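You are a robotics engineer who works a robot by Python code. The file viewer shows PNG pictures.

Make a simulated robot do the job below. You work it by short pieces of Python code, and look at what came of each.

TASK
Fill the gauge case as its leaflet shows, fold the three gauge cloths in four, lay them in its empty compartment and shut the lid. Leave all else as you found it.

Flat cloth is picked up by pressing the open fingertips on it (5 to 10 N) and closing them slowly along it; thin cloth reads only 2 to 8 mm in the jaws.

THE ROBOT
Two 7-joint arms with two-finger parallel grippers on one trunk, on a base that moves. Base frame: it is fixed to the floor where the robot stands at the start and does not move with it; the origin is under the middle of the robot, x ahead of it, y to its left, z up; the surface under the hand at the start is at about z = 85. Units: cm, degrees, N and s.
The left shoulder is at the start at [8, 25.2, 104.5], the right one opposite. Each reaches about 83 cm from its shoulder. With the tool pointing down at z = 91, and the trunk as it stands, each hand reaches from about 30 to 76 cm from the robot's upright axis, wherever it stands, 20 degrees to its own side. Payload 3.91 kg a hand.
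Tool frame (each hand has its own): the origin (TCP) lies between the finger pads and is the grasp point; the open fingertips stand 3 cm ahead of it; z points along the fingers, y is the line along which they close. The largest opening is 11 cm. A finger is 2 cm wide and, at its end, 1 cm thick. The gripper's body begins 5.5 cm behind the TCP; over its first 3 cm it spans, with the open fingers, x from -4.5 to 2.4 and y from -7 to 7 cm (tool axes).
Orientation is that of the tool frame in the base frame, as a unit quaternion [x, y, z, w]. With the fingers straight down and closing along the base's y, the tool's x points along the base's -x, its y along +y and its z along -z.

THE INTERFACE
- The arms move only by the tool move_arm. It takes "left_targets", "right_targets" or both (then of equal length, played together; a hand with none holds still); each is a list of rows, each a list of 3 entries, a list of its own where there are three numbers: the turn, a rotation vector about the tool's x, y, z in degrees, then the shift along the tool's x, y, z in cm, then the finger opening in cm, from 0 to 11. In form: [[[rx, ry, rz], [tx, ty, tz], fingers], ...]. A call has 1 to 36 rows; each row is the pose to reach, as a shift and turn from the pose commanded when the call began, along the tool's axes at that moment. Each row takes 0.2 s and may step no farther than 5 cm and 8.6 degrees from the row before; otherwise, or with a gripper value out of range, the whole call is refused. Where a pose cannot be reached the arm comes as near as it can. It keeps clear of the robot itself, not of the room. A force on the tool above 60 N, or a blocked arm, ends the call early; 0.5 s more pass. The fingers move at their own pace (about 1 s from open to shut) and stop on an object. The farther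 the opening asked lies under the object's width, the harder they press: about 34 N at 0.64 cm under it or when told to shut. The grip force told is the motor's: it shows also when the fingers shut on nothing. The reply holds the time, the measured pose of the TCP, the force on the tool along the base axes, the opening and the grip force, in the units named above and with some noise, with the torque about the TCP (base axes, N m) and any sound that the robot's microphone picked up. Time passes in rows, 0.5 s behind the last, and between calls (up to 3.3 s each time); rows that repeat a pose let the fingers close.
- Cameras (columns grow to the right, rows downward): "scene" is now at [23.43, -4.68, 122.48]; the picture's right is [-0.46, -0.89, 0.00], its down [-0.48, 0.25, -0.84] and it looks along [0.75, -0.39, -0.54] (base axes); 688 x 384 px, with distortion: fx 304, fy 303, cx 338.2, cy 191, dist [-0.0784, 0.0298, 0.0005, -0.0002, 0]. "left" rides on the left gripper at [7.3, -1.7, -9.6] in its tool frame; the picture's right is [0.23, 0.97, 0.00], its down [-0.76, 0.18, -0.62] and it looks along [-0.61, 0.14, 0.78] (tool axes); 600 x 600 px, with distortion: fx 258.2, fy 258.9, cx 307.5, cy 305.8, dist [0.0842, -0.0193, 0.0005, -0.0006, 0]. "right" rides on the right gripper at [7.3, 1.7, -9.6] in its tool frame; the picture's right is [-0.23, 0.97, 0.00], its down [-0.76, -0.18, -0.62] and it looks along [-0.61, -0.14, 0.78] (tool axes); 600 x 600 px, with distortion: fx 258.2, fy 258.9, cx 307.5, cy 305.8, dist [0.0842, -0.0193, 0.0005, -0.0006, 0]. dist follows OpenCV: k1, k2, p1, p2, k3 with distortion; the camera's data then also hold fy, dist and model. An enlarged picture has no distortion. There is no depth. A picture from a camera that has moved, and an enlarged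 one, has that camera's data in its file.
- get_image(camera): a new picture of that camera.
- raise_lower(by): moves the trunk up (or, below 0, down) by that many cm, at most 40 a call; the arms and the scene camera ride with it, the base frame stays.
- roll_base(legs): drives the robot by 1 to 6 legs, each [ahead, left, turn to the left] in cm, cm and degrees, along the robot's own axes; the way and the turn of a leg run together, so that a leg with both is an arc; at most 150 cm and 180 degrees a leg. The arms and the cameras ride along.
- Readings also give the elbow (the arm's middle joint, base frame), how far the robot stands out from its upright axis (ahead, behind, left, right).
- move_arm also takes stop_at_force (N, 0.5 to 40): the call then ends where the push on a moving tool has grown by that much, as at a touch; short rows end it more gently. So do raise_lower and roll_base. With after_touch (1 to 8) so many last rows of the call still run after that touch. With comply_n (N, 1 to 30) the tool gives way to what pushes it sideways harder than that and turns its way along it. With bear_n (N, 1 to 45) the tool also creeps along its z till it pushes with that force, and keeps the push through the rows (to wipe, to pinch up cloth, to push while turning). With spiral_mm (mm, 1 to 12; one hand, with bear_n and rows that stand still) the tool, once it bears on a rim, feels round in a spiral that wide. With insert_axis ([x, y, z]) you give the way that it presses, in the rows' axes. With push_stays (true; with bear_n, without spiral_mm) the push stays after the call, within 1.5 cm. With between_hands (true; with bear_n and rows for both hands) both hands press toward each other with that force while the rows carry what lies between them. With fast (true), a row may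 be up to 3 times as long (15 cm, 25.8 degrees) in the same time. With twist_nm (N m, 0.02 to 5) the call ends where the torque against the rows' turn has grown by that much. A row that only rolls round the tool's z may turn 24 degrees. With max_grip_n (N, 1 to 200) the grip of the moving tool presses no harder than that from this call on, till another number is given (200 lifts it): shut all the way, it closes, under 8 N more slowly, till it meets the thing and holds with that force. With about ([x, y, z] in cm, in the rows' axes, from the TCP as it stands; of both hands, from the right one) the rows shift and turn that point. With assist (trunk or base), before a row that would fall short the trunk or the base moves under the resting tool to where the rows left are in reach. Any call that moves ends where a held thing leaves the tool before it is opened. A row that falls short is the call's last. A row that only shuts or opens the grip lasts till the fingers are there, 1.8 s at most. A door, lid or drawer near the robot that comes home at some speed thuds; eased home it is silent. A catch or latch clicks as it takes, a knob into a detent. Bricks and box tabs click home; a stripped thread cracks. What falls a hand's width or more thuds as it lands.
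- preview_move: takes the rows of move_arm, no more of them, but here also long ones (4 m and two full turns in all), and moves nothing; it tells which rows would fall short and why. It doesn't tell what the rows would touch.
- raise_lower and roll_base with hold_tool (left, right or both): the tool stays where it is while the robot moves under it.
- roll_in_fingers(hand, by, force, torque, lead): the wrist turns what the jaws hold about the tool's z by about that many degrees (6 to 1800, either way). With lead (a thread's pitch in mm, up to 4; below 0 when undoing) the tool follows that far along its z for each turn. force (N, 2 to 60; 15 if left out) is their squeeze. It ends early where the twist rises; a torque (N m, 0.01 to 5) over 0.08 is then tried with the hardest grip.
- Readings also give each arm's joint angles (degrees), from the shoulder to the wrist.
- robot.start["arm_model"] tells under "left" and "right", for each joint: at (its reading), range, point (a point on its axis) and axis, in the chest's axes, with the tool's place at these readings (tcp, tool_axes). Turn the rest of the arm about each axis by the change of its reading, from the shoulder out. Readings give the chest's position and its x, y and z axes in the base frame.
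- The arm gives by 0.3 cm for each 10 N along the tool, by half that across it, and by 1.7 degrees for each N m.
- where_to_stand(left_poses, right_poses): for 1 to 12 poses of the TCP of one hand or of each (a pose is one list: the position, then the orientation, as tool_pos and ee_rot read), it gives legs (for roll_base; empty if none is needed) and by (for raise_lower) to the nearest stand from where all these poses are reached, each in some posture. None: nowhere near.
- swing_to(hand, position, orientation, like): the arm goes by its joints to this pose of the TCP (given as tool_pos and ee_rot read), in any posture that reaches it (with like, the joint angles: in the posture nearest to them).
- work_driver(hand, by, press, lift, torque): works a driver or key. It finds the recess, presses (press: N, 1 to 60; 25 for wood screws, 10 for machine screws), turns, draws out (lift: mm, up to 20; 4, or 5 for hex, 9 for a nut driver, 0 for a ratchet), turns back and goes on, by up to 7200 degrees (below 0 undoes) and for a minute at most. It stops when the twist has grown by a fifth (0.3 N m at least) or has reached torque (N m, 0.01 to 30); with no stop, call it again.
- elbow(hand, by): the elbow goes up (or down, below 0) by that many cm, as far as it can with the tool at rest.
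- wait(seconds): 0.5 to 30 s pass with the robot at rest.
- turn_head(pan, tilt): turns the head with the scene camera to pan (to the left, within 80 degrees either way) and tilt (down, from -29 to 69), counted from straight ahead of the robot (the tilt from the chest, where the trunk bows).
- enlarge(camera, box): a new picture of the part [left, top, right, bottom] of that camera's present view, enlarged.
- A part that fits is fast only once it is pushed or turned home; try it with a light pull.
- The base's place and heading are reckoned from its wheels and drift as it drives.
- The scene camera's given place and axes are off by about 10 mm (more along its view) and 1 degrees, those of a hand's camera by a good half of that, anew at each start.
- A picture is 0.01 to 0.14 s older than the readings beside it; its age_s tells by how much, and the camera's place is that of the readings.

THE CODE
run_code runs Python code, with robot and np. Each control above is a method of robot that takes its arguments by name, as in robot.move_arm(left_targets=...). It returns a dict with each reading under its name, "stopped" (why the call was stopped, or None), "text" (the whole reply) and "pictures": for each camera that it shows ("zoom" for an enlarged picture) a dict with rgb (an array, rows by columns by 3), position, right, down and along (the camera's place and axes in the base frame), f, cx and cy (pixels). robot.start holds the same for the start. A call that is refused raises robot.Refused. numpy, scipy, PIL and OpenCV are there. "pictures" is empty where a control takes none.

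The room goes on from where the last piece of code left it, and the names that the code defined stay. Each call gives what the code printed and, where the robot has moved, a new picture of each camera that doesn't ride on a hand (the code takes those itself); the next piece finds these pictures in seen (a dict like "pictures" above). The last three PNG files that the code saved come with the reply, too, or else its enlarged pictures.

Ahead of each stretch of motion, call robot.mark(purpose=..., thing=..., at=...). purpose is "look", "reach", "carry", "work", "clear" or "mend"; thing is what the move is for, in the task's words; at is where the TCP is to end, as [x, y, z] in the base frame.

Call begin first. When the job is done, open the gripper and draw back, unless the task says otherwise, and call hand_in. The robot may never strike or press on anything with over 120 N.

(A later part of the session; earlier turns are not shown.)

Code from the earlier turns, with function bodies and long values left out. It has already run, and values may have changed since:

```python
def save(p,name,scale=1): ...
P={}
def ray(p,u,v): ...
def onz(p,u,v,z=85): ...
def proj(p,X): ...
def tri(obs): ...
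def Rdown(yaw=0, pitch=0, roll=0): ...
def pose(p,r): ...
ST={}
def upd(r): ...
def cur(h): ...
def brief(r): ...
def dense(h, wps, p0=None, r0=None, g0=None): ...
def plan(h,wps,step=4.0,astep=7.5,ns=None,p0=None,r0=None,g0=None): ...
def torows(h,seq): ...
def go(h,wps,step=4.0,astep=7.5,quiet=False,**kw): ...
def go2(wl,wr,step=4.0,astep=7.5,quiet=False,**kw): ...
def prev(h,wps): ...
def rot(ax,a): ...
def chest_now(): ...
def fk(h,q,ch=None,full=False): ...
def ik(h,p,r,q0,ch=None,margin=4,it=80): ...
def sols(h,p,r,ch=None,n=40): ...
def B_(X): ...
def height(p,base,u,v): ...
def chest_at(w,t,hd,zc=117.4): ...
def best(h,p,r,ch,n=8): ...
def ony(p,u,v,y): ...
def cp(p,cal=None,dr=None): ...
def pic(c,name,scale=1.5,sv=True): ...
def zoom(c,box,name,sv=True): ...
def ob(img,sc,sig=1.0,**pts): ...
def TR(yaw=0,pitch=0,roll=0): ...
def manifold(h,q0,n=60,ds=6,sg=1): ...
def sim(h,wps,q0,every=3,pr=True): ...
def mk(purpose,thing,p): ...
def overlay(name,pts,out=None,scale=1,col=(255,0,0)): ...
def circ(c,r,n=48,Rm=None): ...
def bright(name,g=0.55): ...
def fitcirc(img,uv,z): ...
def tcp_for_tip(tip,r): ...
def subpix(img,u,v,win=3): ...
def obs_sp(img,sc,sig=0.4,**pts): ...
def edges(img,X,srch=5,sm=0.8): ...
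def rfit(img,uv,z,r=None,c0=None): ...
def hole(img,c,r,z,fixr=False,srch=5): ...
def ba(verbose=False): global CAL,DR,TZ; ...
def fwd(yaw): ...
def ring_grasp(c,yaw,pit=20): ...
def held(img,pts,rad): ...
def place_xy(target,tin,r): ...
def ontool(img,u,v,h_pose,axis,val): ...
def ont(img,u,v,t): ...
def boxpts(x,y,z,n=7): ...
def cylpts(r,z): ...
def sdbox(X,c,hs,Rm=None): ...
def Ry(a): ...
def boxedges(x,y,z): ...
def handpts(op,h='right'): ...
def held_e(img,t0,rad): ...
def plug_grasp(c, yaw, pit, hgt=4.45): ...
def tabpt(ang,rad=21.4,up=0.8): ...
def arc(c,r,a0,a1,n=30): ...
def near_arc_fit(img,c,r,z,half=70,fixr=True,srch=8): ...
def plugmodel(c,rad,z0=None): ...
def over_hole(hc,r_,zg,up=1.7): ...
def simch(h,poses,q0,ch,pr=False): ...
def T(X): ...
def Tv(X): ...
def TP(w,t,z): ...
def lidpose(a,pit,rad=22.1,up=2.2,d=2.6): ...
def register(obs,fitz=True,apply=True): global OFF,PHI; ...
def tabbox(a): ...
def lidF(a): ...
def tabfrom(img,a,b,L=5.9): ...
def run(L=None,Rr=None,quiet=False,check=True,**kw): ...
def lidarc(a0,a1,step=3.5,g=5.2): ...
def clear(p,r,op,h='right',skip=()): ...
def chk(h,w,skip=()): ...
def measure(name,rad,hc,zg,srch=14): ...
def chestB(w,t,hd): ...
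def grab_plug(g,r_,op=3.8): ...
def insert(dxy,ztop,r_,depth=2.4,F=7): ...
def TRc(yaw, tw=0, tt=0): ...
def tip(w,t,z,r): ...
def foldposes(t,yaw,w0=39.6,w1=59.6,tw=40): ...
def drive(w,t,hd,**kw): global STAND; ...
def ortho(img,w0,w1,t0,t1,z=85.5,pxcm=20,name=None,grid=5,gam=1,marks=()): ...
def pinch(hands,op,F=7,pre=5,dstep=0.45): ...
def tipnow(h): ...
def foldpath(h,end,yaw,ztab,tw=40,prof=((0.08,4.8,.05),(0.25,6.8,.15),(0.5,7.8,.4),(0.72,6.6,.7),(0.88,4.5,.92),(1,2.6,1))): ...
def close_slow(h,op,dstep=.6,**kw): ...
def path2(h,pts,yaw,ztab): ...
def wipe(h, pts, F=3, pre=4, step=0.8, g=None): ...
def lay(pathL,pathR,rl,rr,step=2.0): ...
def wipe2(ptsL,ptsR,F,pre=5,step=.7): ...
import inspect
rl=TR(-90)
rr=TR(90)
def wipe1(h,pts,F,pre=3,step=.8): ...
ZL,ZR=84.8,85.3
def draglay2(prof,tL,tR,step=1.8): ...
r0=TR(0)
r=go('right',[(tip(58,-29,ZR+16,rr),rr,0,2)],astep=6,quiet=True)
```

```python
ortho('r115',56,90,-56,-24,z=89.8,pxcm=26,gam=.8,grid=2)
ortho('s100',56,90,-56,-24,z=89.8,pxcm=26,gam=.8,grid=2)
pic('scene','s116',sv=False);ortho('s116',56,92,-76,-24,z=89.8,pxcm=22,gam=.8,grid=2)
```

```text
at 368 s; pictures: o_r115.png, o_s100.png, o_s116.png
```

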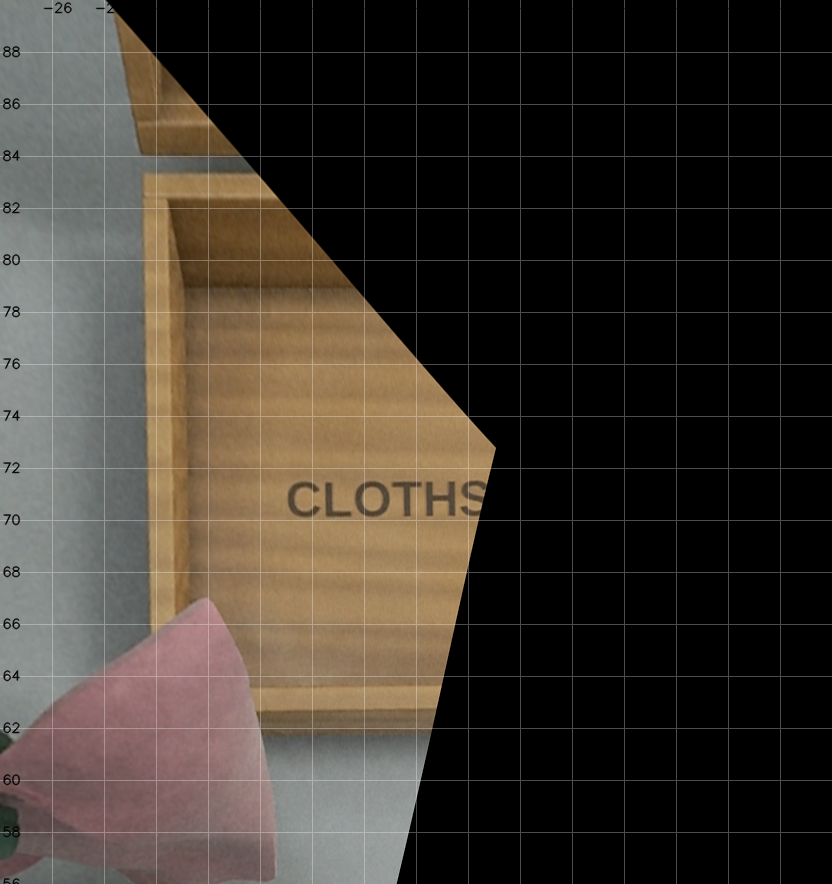

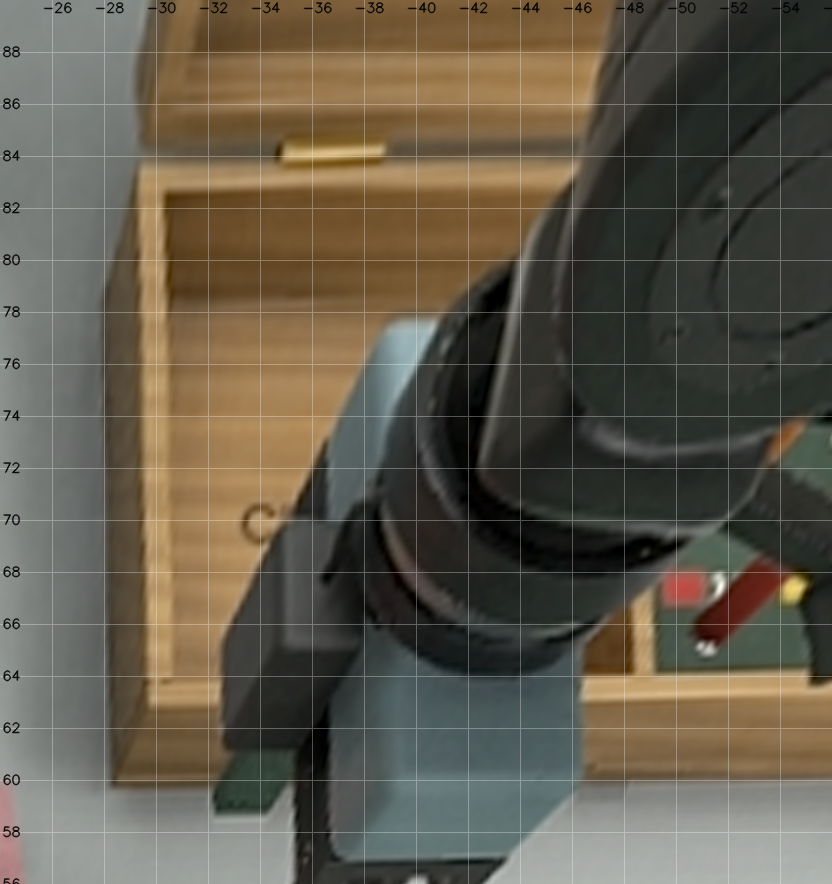

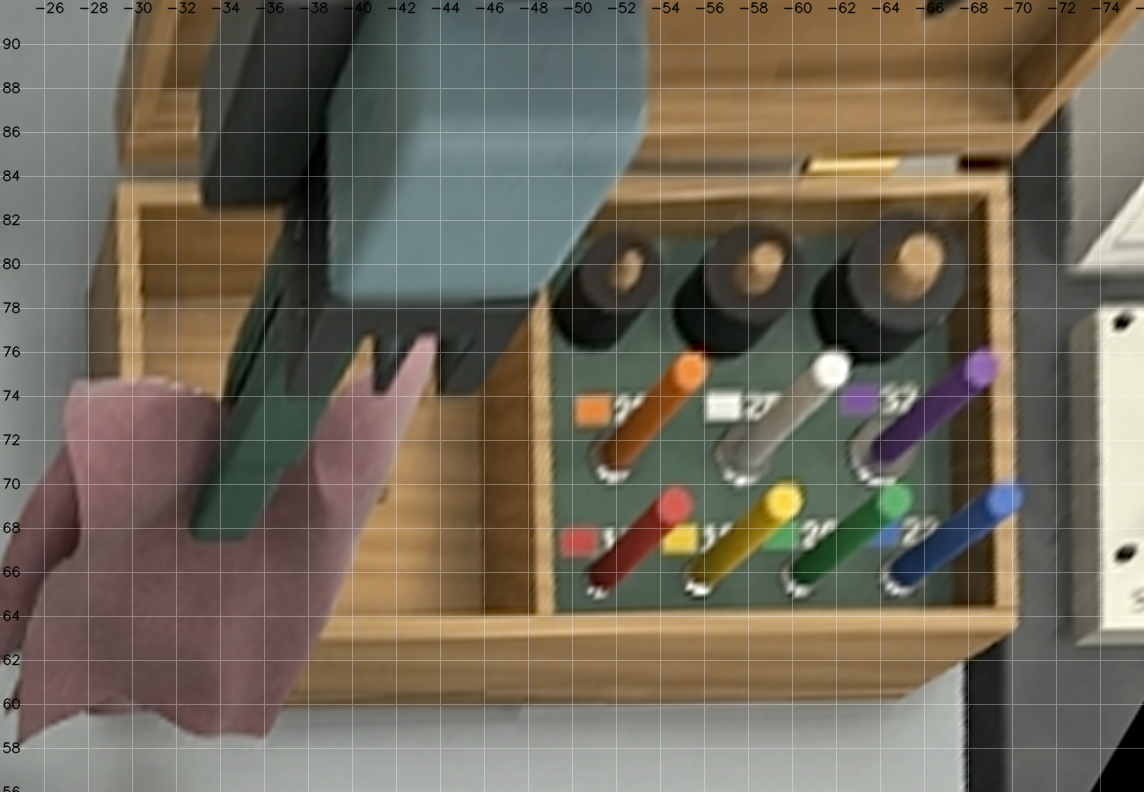

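```python
def layprof(t,dz=0,dw=0):
    pr=[(70,101.6,-12,3),(78.5,99.5,-20,3),(80.3,96.2,-23,1.8),(79.2,94.0,-26,1.5),(76.5,91.6,-32,1.5),(73.3,89.4,-38,1.5),(70,88.0,-43,1.5)]
    return [(tip(w_+dw,t+(4 if i==0 else 0),z+dz,TRc(90,tw)),TRc(90,tw),0,s) for i,(w_,z,tw,s) in enumerate(pr)]
wp=layprof(-40.3)
seq=plan('right',wp)[0];print(len(seq))
print(robot.preview_move(right_targets=torows('right',seq[:36]))['text'])
```

```text
23
every row is in reach
at 368 s; pictures: scene
```

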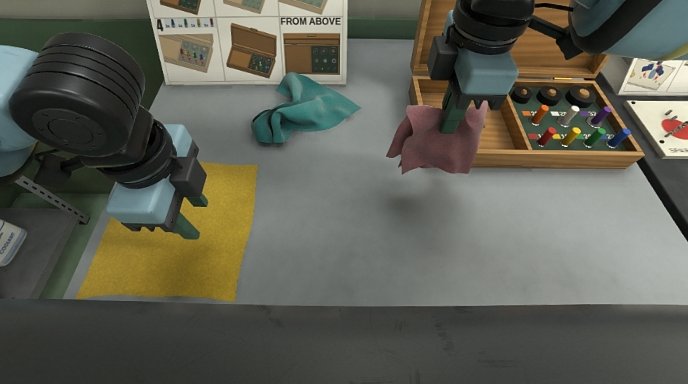

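```python
mk('carry','pink gauge cloth',wp[-1][0])
r=go('right',wp[:3],quiet=True)
print(r['right_gripper_width'],tipnow('right'))
pic('right','r117');zoom('scene',[390,30,550,180],'z117')
```

```text
0.29 [ 80.25 -40.33  96.28]
at 371 s; pictures: scene, r117.png, z117.png
```

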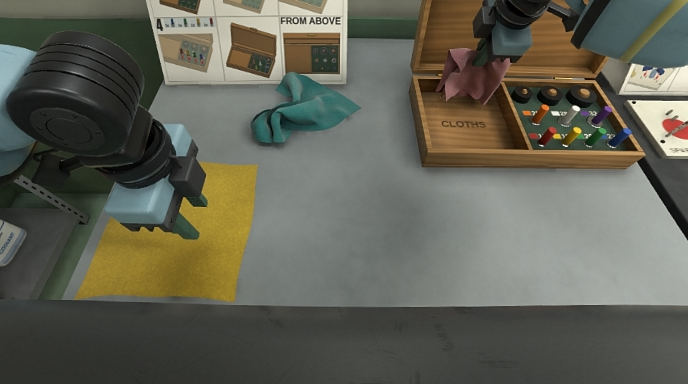

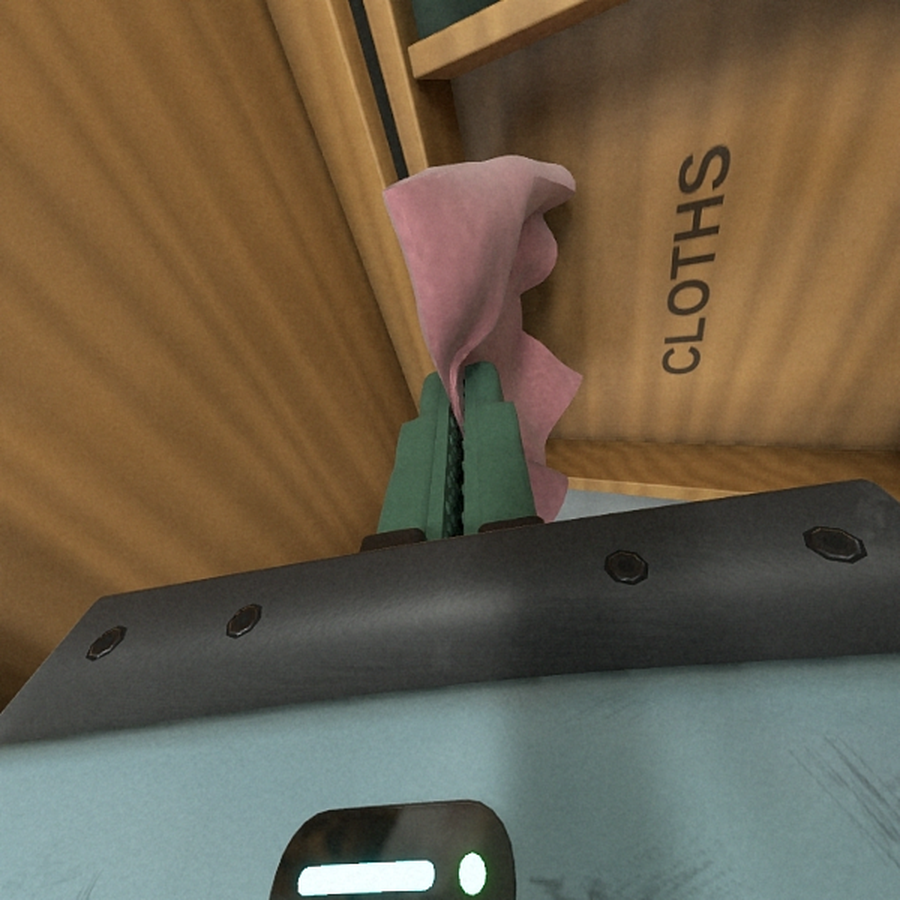

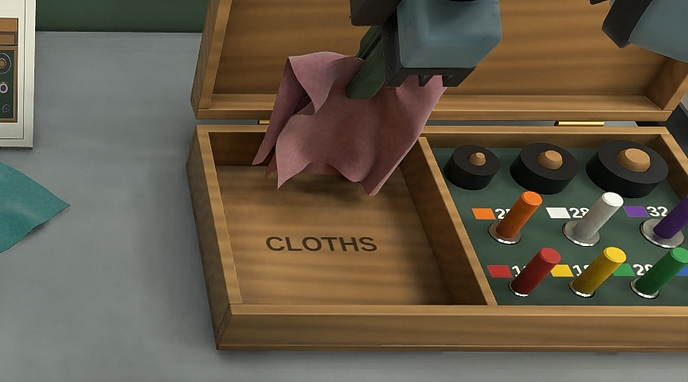

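```python
r=go('right',wp[3:6],quiet=True)
print(r['right_gripper_width'],tipnow('right'),r['right_contact_force'])
pic('right','r118');zoom('scene',[400,60,540,180],'z118')
```

```text
0.29 [ 73.31 -40.31  89.4 ] [0.7, -0.9, 0.1]
at 374 s; pictures: scene, r118.png, z118.png
```

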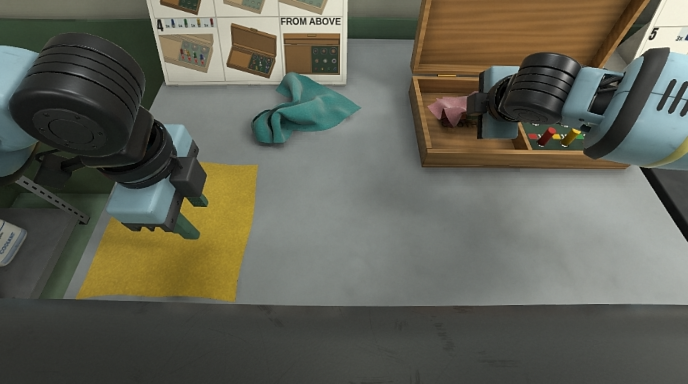

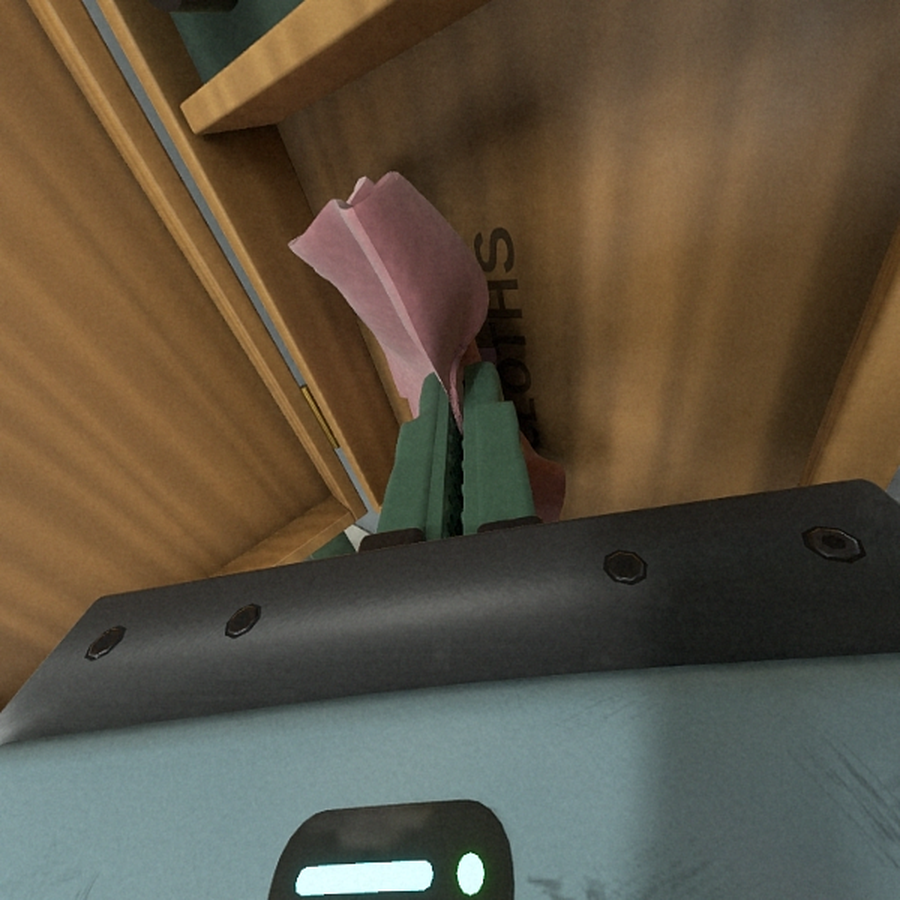

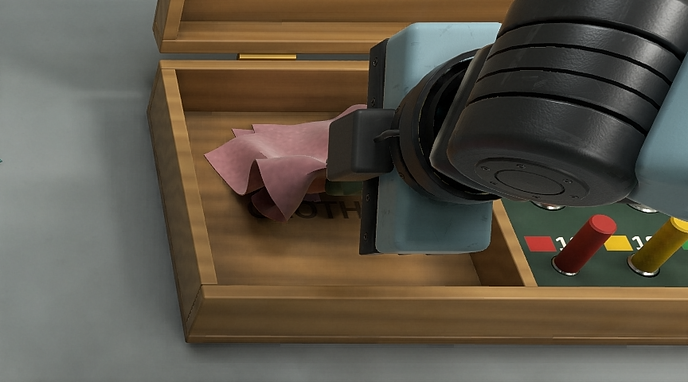

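```python
zoom('scene',[422,85,482,135],'z119');bright('z119',.6)
zoom('right',[170,90,410,370],'z120');bright('z120',.6)
```

```text
at 374 s; pictures: z119.png, z120.png
```

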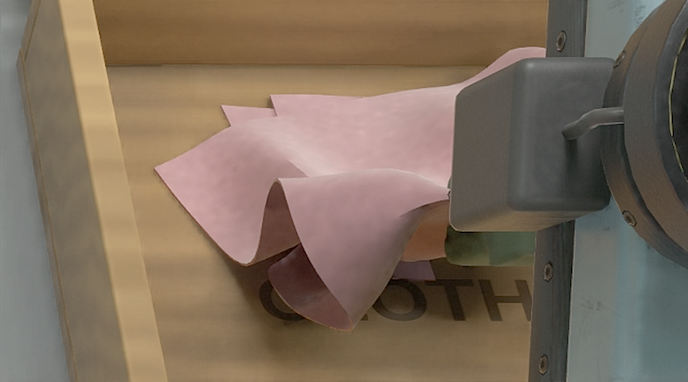

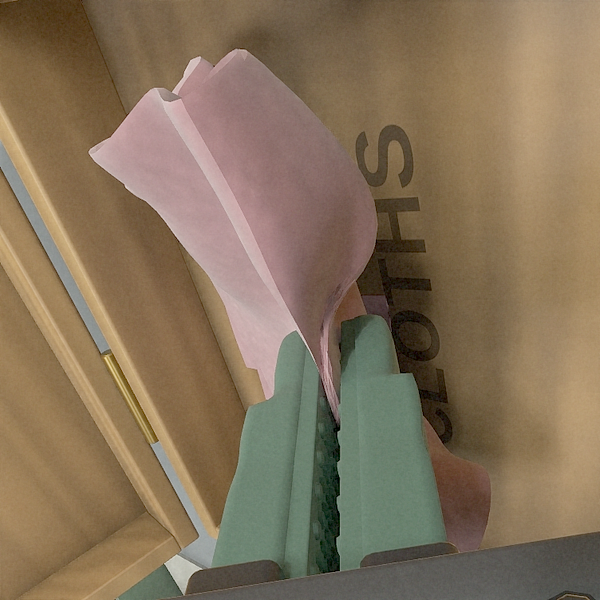

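```python
e=TRc(90,-42);e2=TRc(90,-36)
r=go('right',[(tip(71,-40.3,88.7,e),e,0,1.2),(tip(69.3,-40.3,88.1,e),e,0,1.0)],quiet=True)
print(r['right_gripper_width'],tipnow('right'),r['right_contact_force'])
pic('right','r121');zoom('scene',[415,80,495,160],'z121');bright('z121',.7)
```

```text
0.29 [ 69.34 -40.33  88.1 ] [0.4, -1.1, -0.1]
at 375 s; pictures: scene, r121.png, z121.png
```

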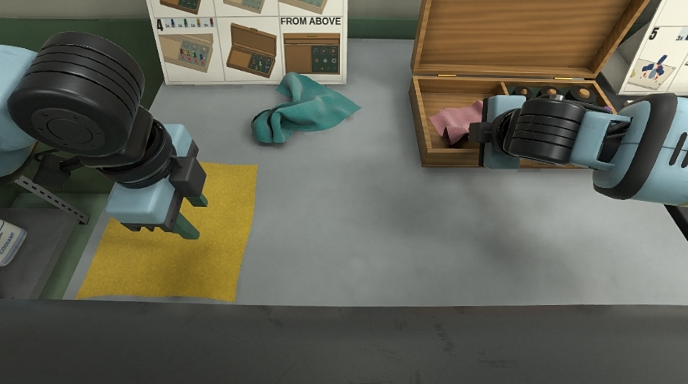

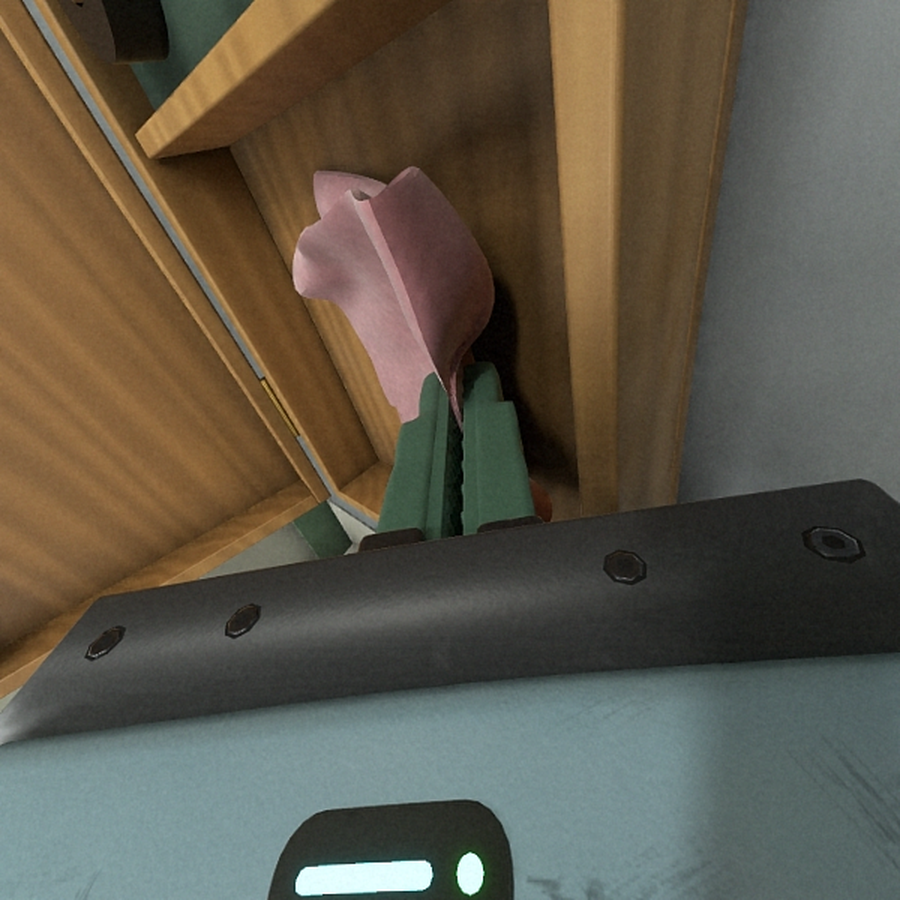

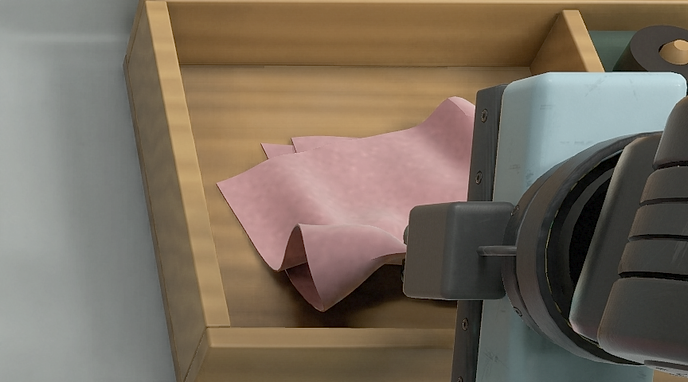

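```python
e3=TRc(90,-20)
mk('clear','pink gauge cloth',tip(61,-44,99,e3))
r=go('right',[(tip(69.25,-40.3,88.2,e),e,1.4,.05),(tip(66.2,-40.3,91.8,e),e,1.6,1.2),(tip(64,-41,95.5,e2),e2,2,2.5),(tip(61,-46,99,e3),e3,4,3)],quiet=True)
pic('right','r122');zoom('scene',[410,75,520,170],'z122');bright('z122',.7)
```

```text
at 378 s; pictures: scene, r122.png, z122.png
```

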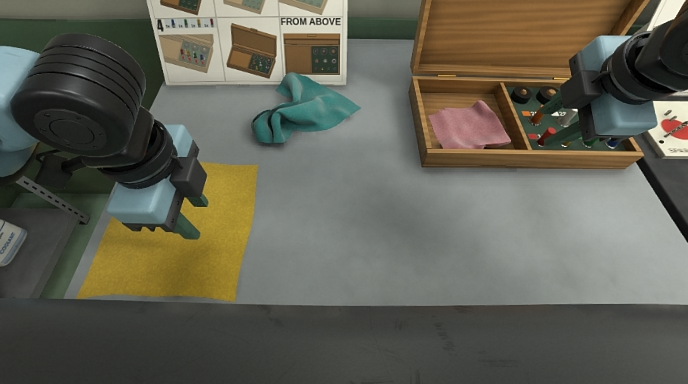

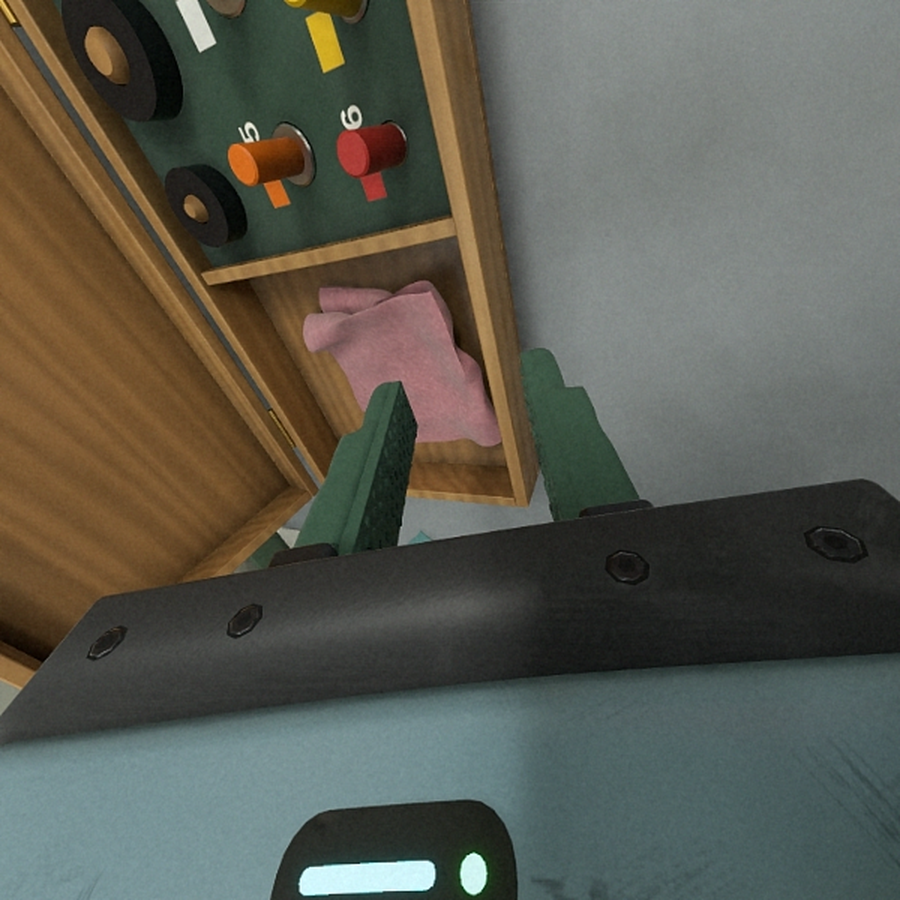

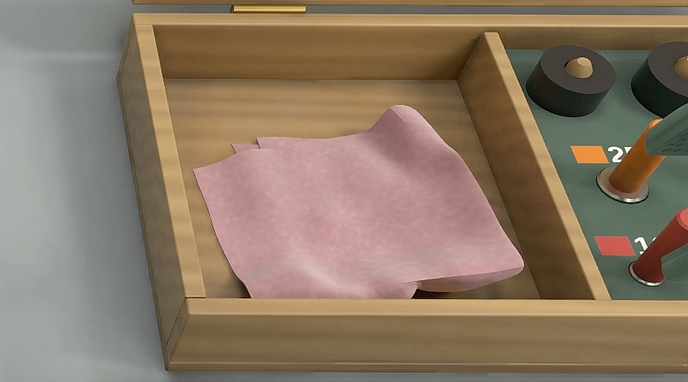

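```python
zoom('right',[185,170,355,320],'z123');bright('z123',.7)
ortho('z122',60,86,-52,-28,z=86.7,pxcm=34,gam=.7,grid=2)
ortho('z123',60,86,-52,-28,z=86.7,pxcm=34,gam=.7,grid=2)
```

```text
at 378 s; pictures: z123.png, o_z122.png, o_z123.png
```

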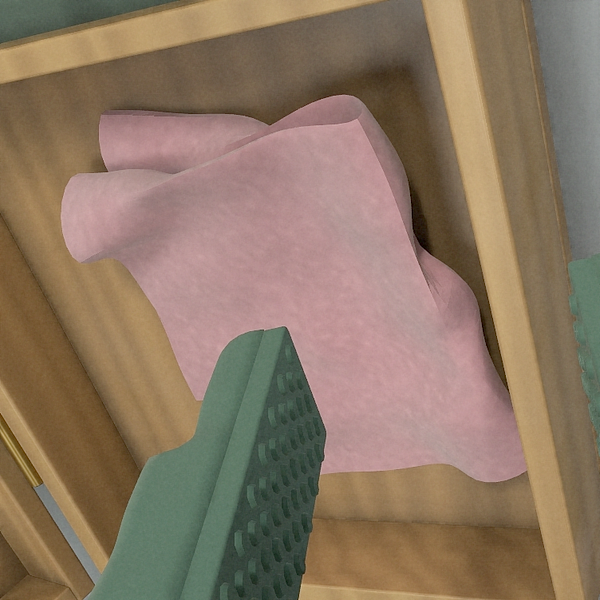

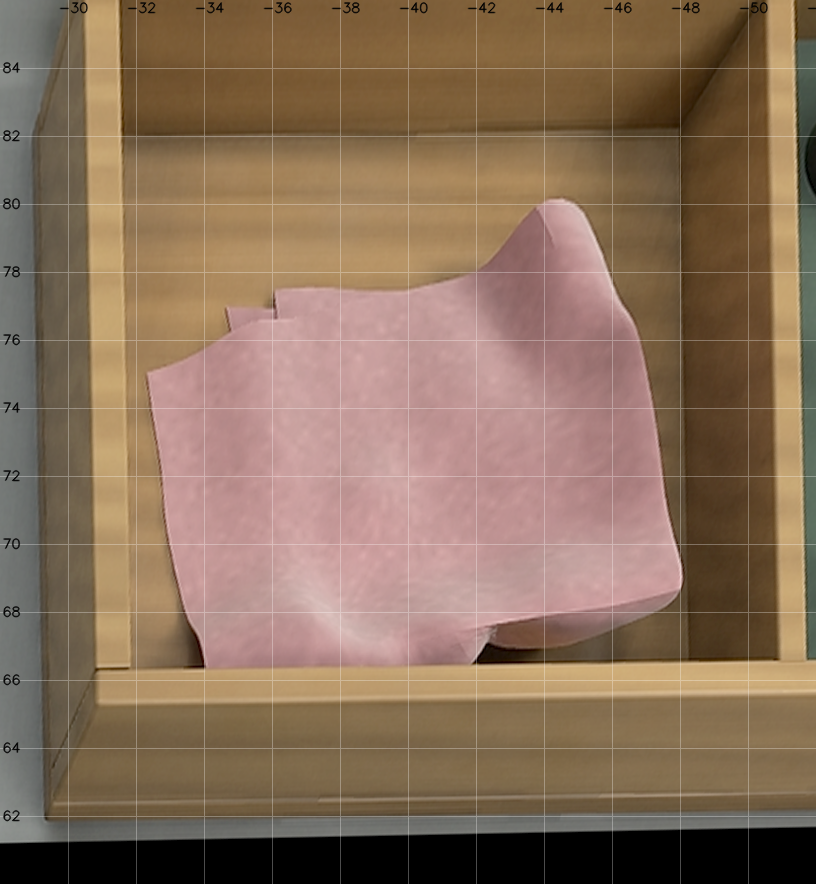

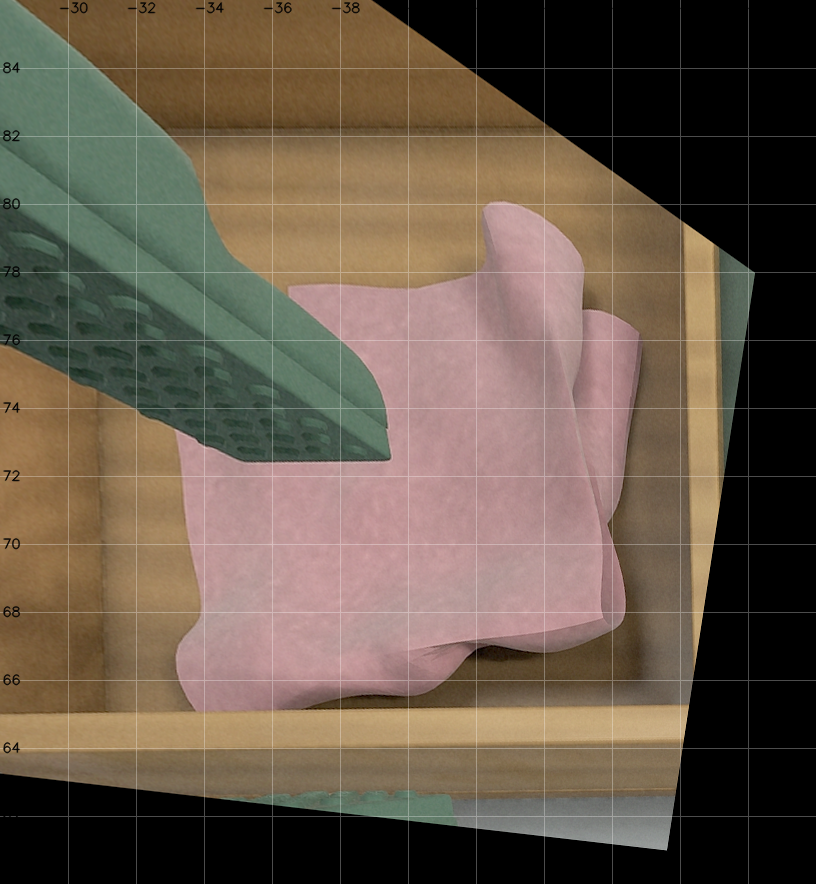

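```python
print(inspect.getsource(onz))
p=cp('s100')
print('foot',T(onz(p,(88,222),0)))
print('cam',T(p['position']))
print(ST.keys())
r=robot.wait(seconds=0.5) if False else None
for k in ['left_elbow','right_elbow','stands out']:
    if k in ST: print(k,T(ST[k]) if 'elbow' in k else ST[k])
print([k for k in P if P[k]['cam']=='scene'][:60])
ortho('s100',34,68,-4,32,z=85.45,pxcm=26,gam=.9,grid=2)
```

```text
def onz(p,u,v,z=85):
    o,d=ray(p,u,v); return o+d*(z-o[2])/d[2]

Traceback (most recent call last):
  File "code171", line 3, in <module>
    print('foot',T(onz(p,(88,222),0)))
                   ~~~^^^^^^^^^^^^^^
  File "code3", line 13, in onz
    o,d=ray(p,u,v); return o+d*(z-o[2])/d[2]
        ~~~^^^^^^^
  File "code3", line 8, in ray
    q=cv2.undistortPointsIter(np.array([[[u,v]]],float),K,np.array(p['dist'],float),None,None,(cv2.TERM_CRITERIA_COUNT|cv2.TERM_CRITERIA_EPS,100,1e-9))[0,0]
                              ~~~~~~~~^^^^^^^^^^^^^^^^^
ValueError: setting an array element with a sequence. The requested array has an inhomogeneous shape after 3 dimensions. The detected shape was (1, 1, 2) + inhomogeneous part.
at 378 s; pictures: none, as the robot has not moved
```

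```python
p=cp('s100')
print('foot',T(onz(p,88,222,0)))
print('cam',T(p['position']))
print([k for k in ST.keys() if not k.startswith(('left_','right_'))])
for k in ST:
    if 'elbow' in k: print(k,T(ST[k]))
    if 'stands' in k: print(k,ST[k])
sc=[k for k in P if P[k]['cam']=='scene'];print([(k,np.round(T(P[k]['position'])[:2]).tolist(),np.round(np.degrees(np.arctan2(*Tv(P[k]['along'])[[1,0]]))),P[k]['rgb'].shape[:2],round(P[k]['f'])) for k in sc if P[k]['f']<400])
ortho('s100',34,68,-4,32,z=85.45,pxcm=26,gam=.9,grid=2)
```

```text
foot [ 87.99 111.09  -0.17]
cam [ 29.43 -14.82 131.74]
['stopped', 'text', 'time', 'trunk travel left (down, up)', 'robot x, y, heading', 'stands out', 'chest position', 'chest axes', 'head pan, tilt', 'arm_model', "left joints allow a turn about the tool's z of", 'taken', "right joints allow a turn about the tool's z of", 'a touch in row 3; it went on from row 6', 'stopped in row 7 (right hand)', 'stopped in row 6 (right hand)', 'stopped in row 3 (right hand)', 'heard', 'stopped in row 4 (right hand)', 'stopped in row 5 (right hand)', 'right hand out of reach, approached as far as the arm can', 'stopped in row 17 (right hand)']
left_elbow [ 39.24  34.77 117.63]
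right_elbow [ 33.82 -69.98 117.44]
stands out [52.0, 28.0, 57.0, 61.0]
Traceback (most recent call last):
  File "code172", line 8, in <module>
    sc=[k for k in P if P[k]['cam']=='scene'];print([(k,np.round(T(P[k]['position'])[:2]).tolist(),np.round(np.degrees(np.arctan2(*Tv(P[k]['along'])[[1,0]]))),P[k]['rgb'].shape[:2],round(P[k]['f'])) for k in sc if P[k]['f']<400])
                        ~~~~^^^^^^^
KeyError: 'cam'
at 378 s; pictures: none, as the robot has not moved
```

```python
mk('reach','yellow gauge cloth',tip(50.2,2.9,ZR+8,rr))
wl=[(tip(50.0,-5.3,ZL+8.5,rl),rl,4.0,3.5)]
wr=[(tip(50.3,-25.9,ZR+8.5,rr),rr,4.0,3.5)]
r=go2(wl,wr,quiet=True)
drive(11.6,13.0,0.6)
pic('scene','s124',sv=False);ortho('s124',34,68,-6,32,z=85.45,pxcm=24,gam=.9,grid=2,marks=[tipnow('left'),tipnow('right')])
pic('left','l124',sv=False);pic('right','r124',sv=False)
ortho('l124',33,67,10,34,z=85.05,pxcm=26,gam=.8,grid=2,marks=[tipnow('left')])
ortho('r124',33,67,-8,16,z=85.45,pxcm=26,gam=.8,grid=2,marks=[tipnow('right')])
print(tipnow('left'),tipnow('right'))
```

```text
stopped in leg 1: the robot was blocked (the scanner: something stands in the base's way); the commanded pose is now the measured one base [12.08 10.73] 0.6 L [50.08 20.72 96.22] R [50.3   0.14 96.8 ] []
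[50.07 20.74 93.22] [50.31  0.13 93.8 ]
at 387 s; pictures: scene, o_s124.png, o_l124.png, o_r124.png
```

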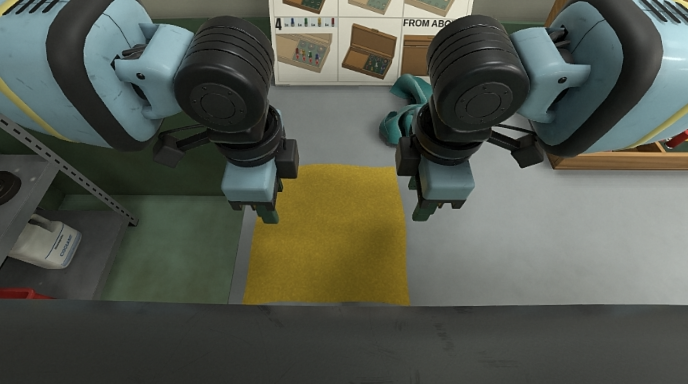

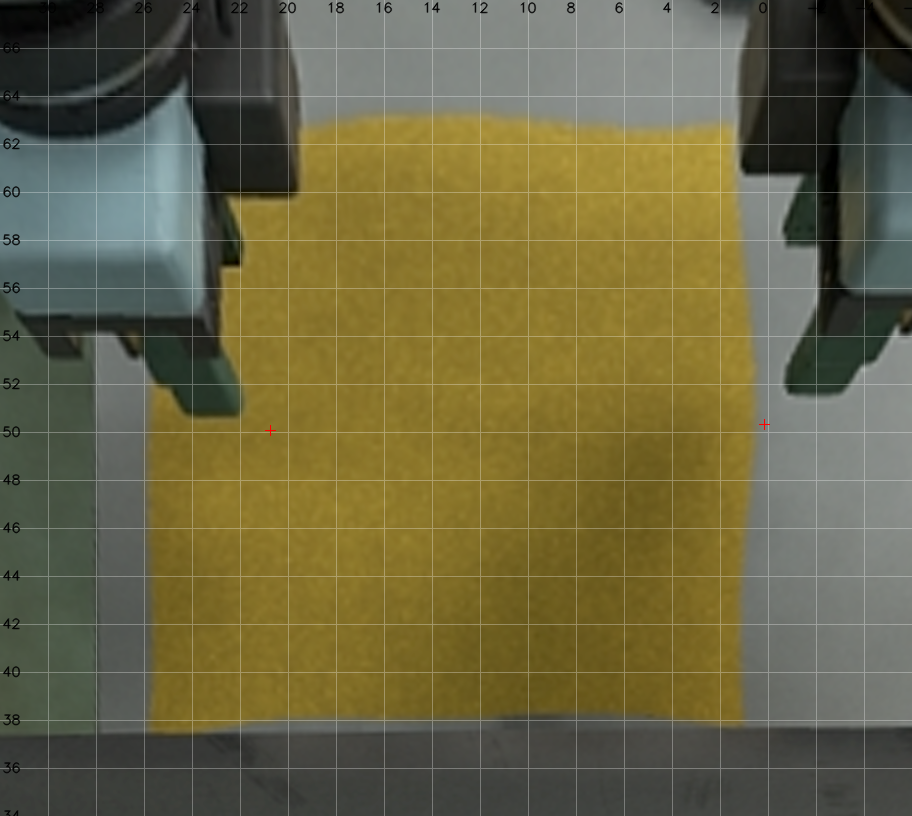

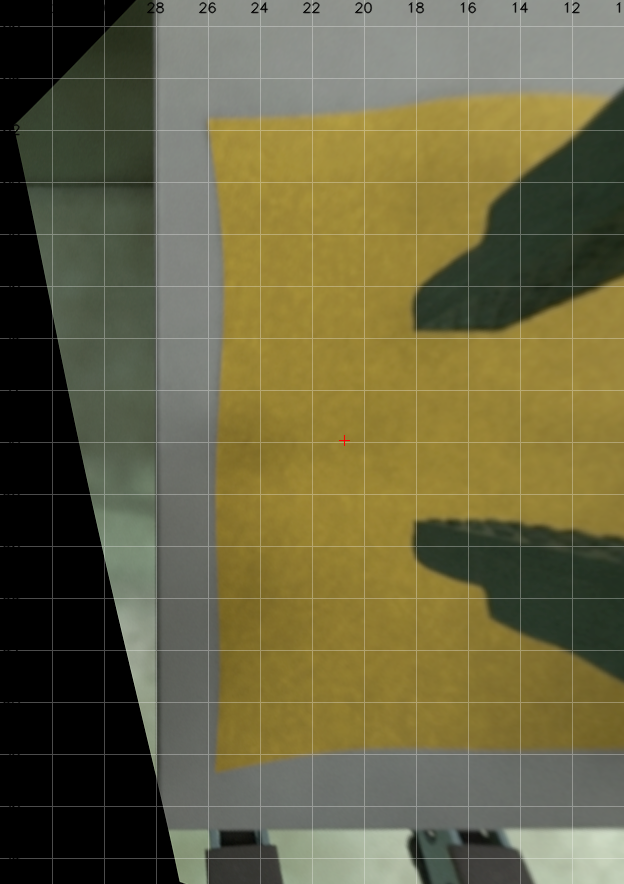

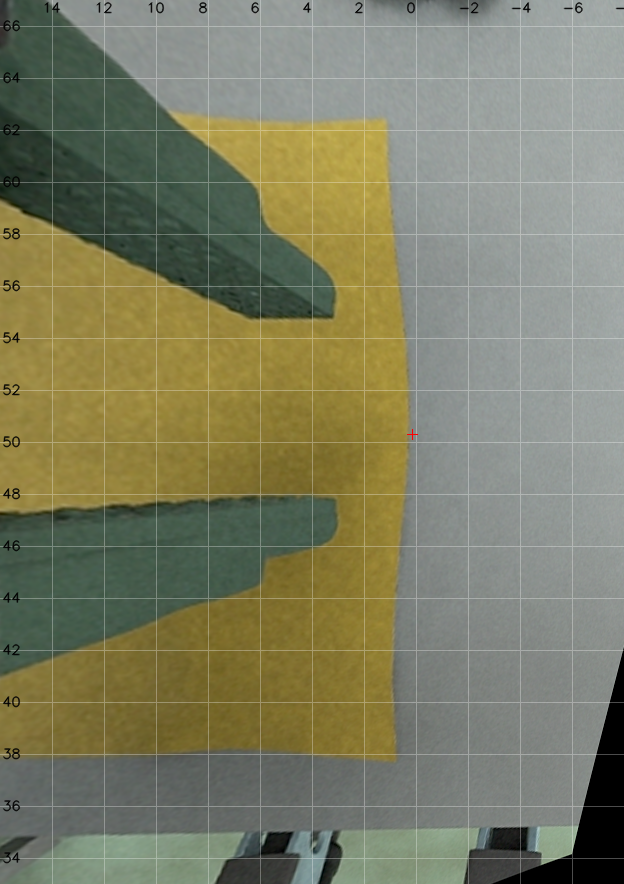

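```python
pl=tip(50.05,23.5,ZL+.85,rl);pr=tip(50.1,2.5,ZR+.7,rr)
mk('reach','yellow gauge cloth',pr)
r=go2([(tip(50.05,23.4,ZL+3,rl),rl,3.8,2.5),(pl,rl,3.8,1.2)],[(tip(50.1,2.4,ZR+3,rr),rr,3.8,2.5),(pr,rr,3.8,1.2)],quiet=True)
print(tipnow('left'),tipnow('right'),r['left_contact_force'],r['right_contact_force'])
r=pinch(['left','right'],3.8,F=7)
pic('left','l125');pic('right','r125')
```

```text
[50.02 23.53 85.68] [50.08  2.47 86.02] [0.3, 0.2, 0.2] [0.4, 0.0, 0.2]
left tip [50.   23.48 84.79] w 0.2 g 34.3 F [0.9, -0.9, 7.4]
right tip [50.07  2.54 85.32] w 0.2 g 34.3 F [0.5, 0.6, 7.2]
None ['stops so far: 1']
at 392 s; pictures: scene, l125.png, r125.png
```

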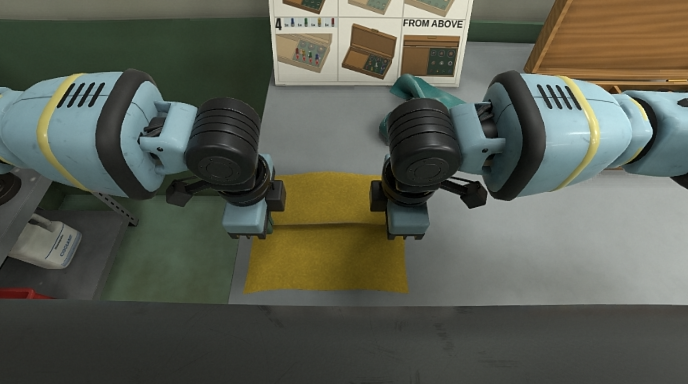

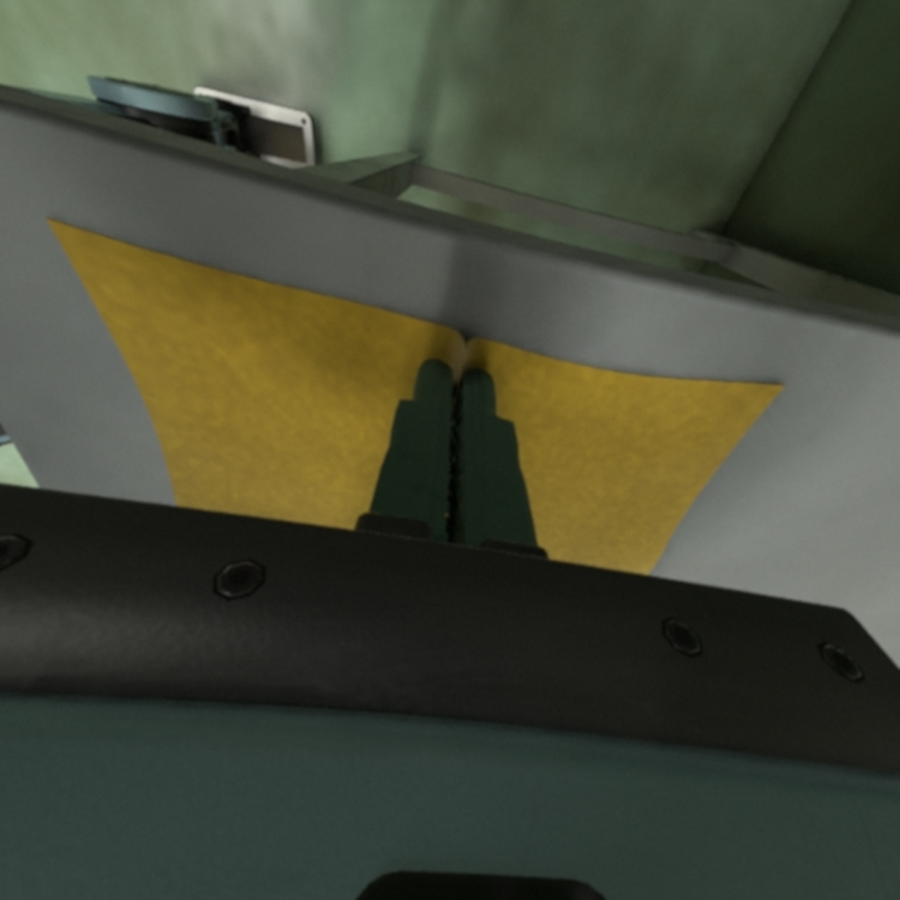

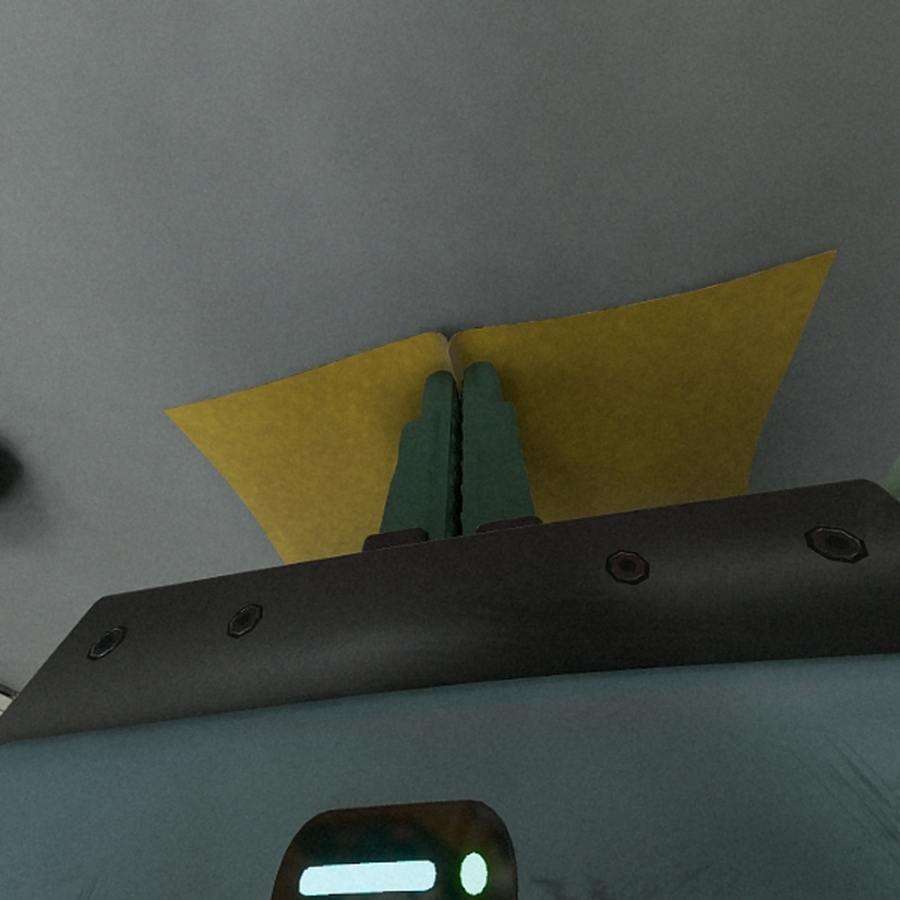

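```python
mk('carry','yellow gauge cloth',tip(62,-24.2,ZR+14.5,rr))
r=lay([(50.1,23.4,ZL+3),(52.5,22.4,ZL+9.5),(58,19.55,ZL+14.5)],[(50.15,2.4,ZR+3),(52.5,1.35,ZR+9.5),(58,-1.55,ZR+14.5)],rl,rr,step=2.2)
print(r['left_gripper_width'],r['right_gripper_width'])
drive(16,-12,0.6)
print(ST['left_gripper_width'],ST['right_gripper_width'],tipnow('left'),tipnow('right'))
zoom('scene',[235,100,445,290],'z126');pic('left','l126');pic('right','r126')
```

```text
0.2 0.2
None base [ 16.06 -12.62] 0.6 L [ 62.07  -3.4  102.06] R [ 62.15 -24.48 102.49] []
0.2 0.2 [62.06 -3.38 99.06] [ 62.14 -24.48  99.49]
at 397 s; pictures: scene, z126.png, l126.png, r126.png
```

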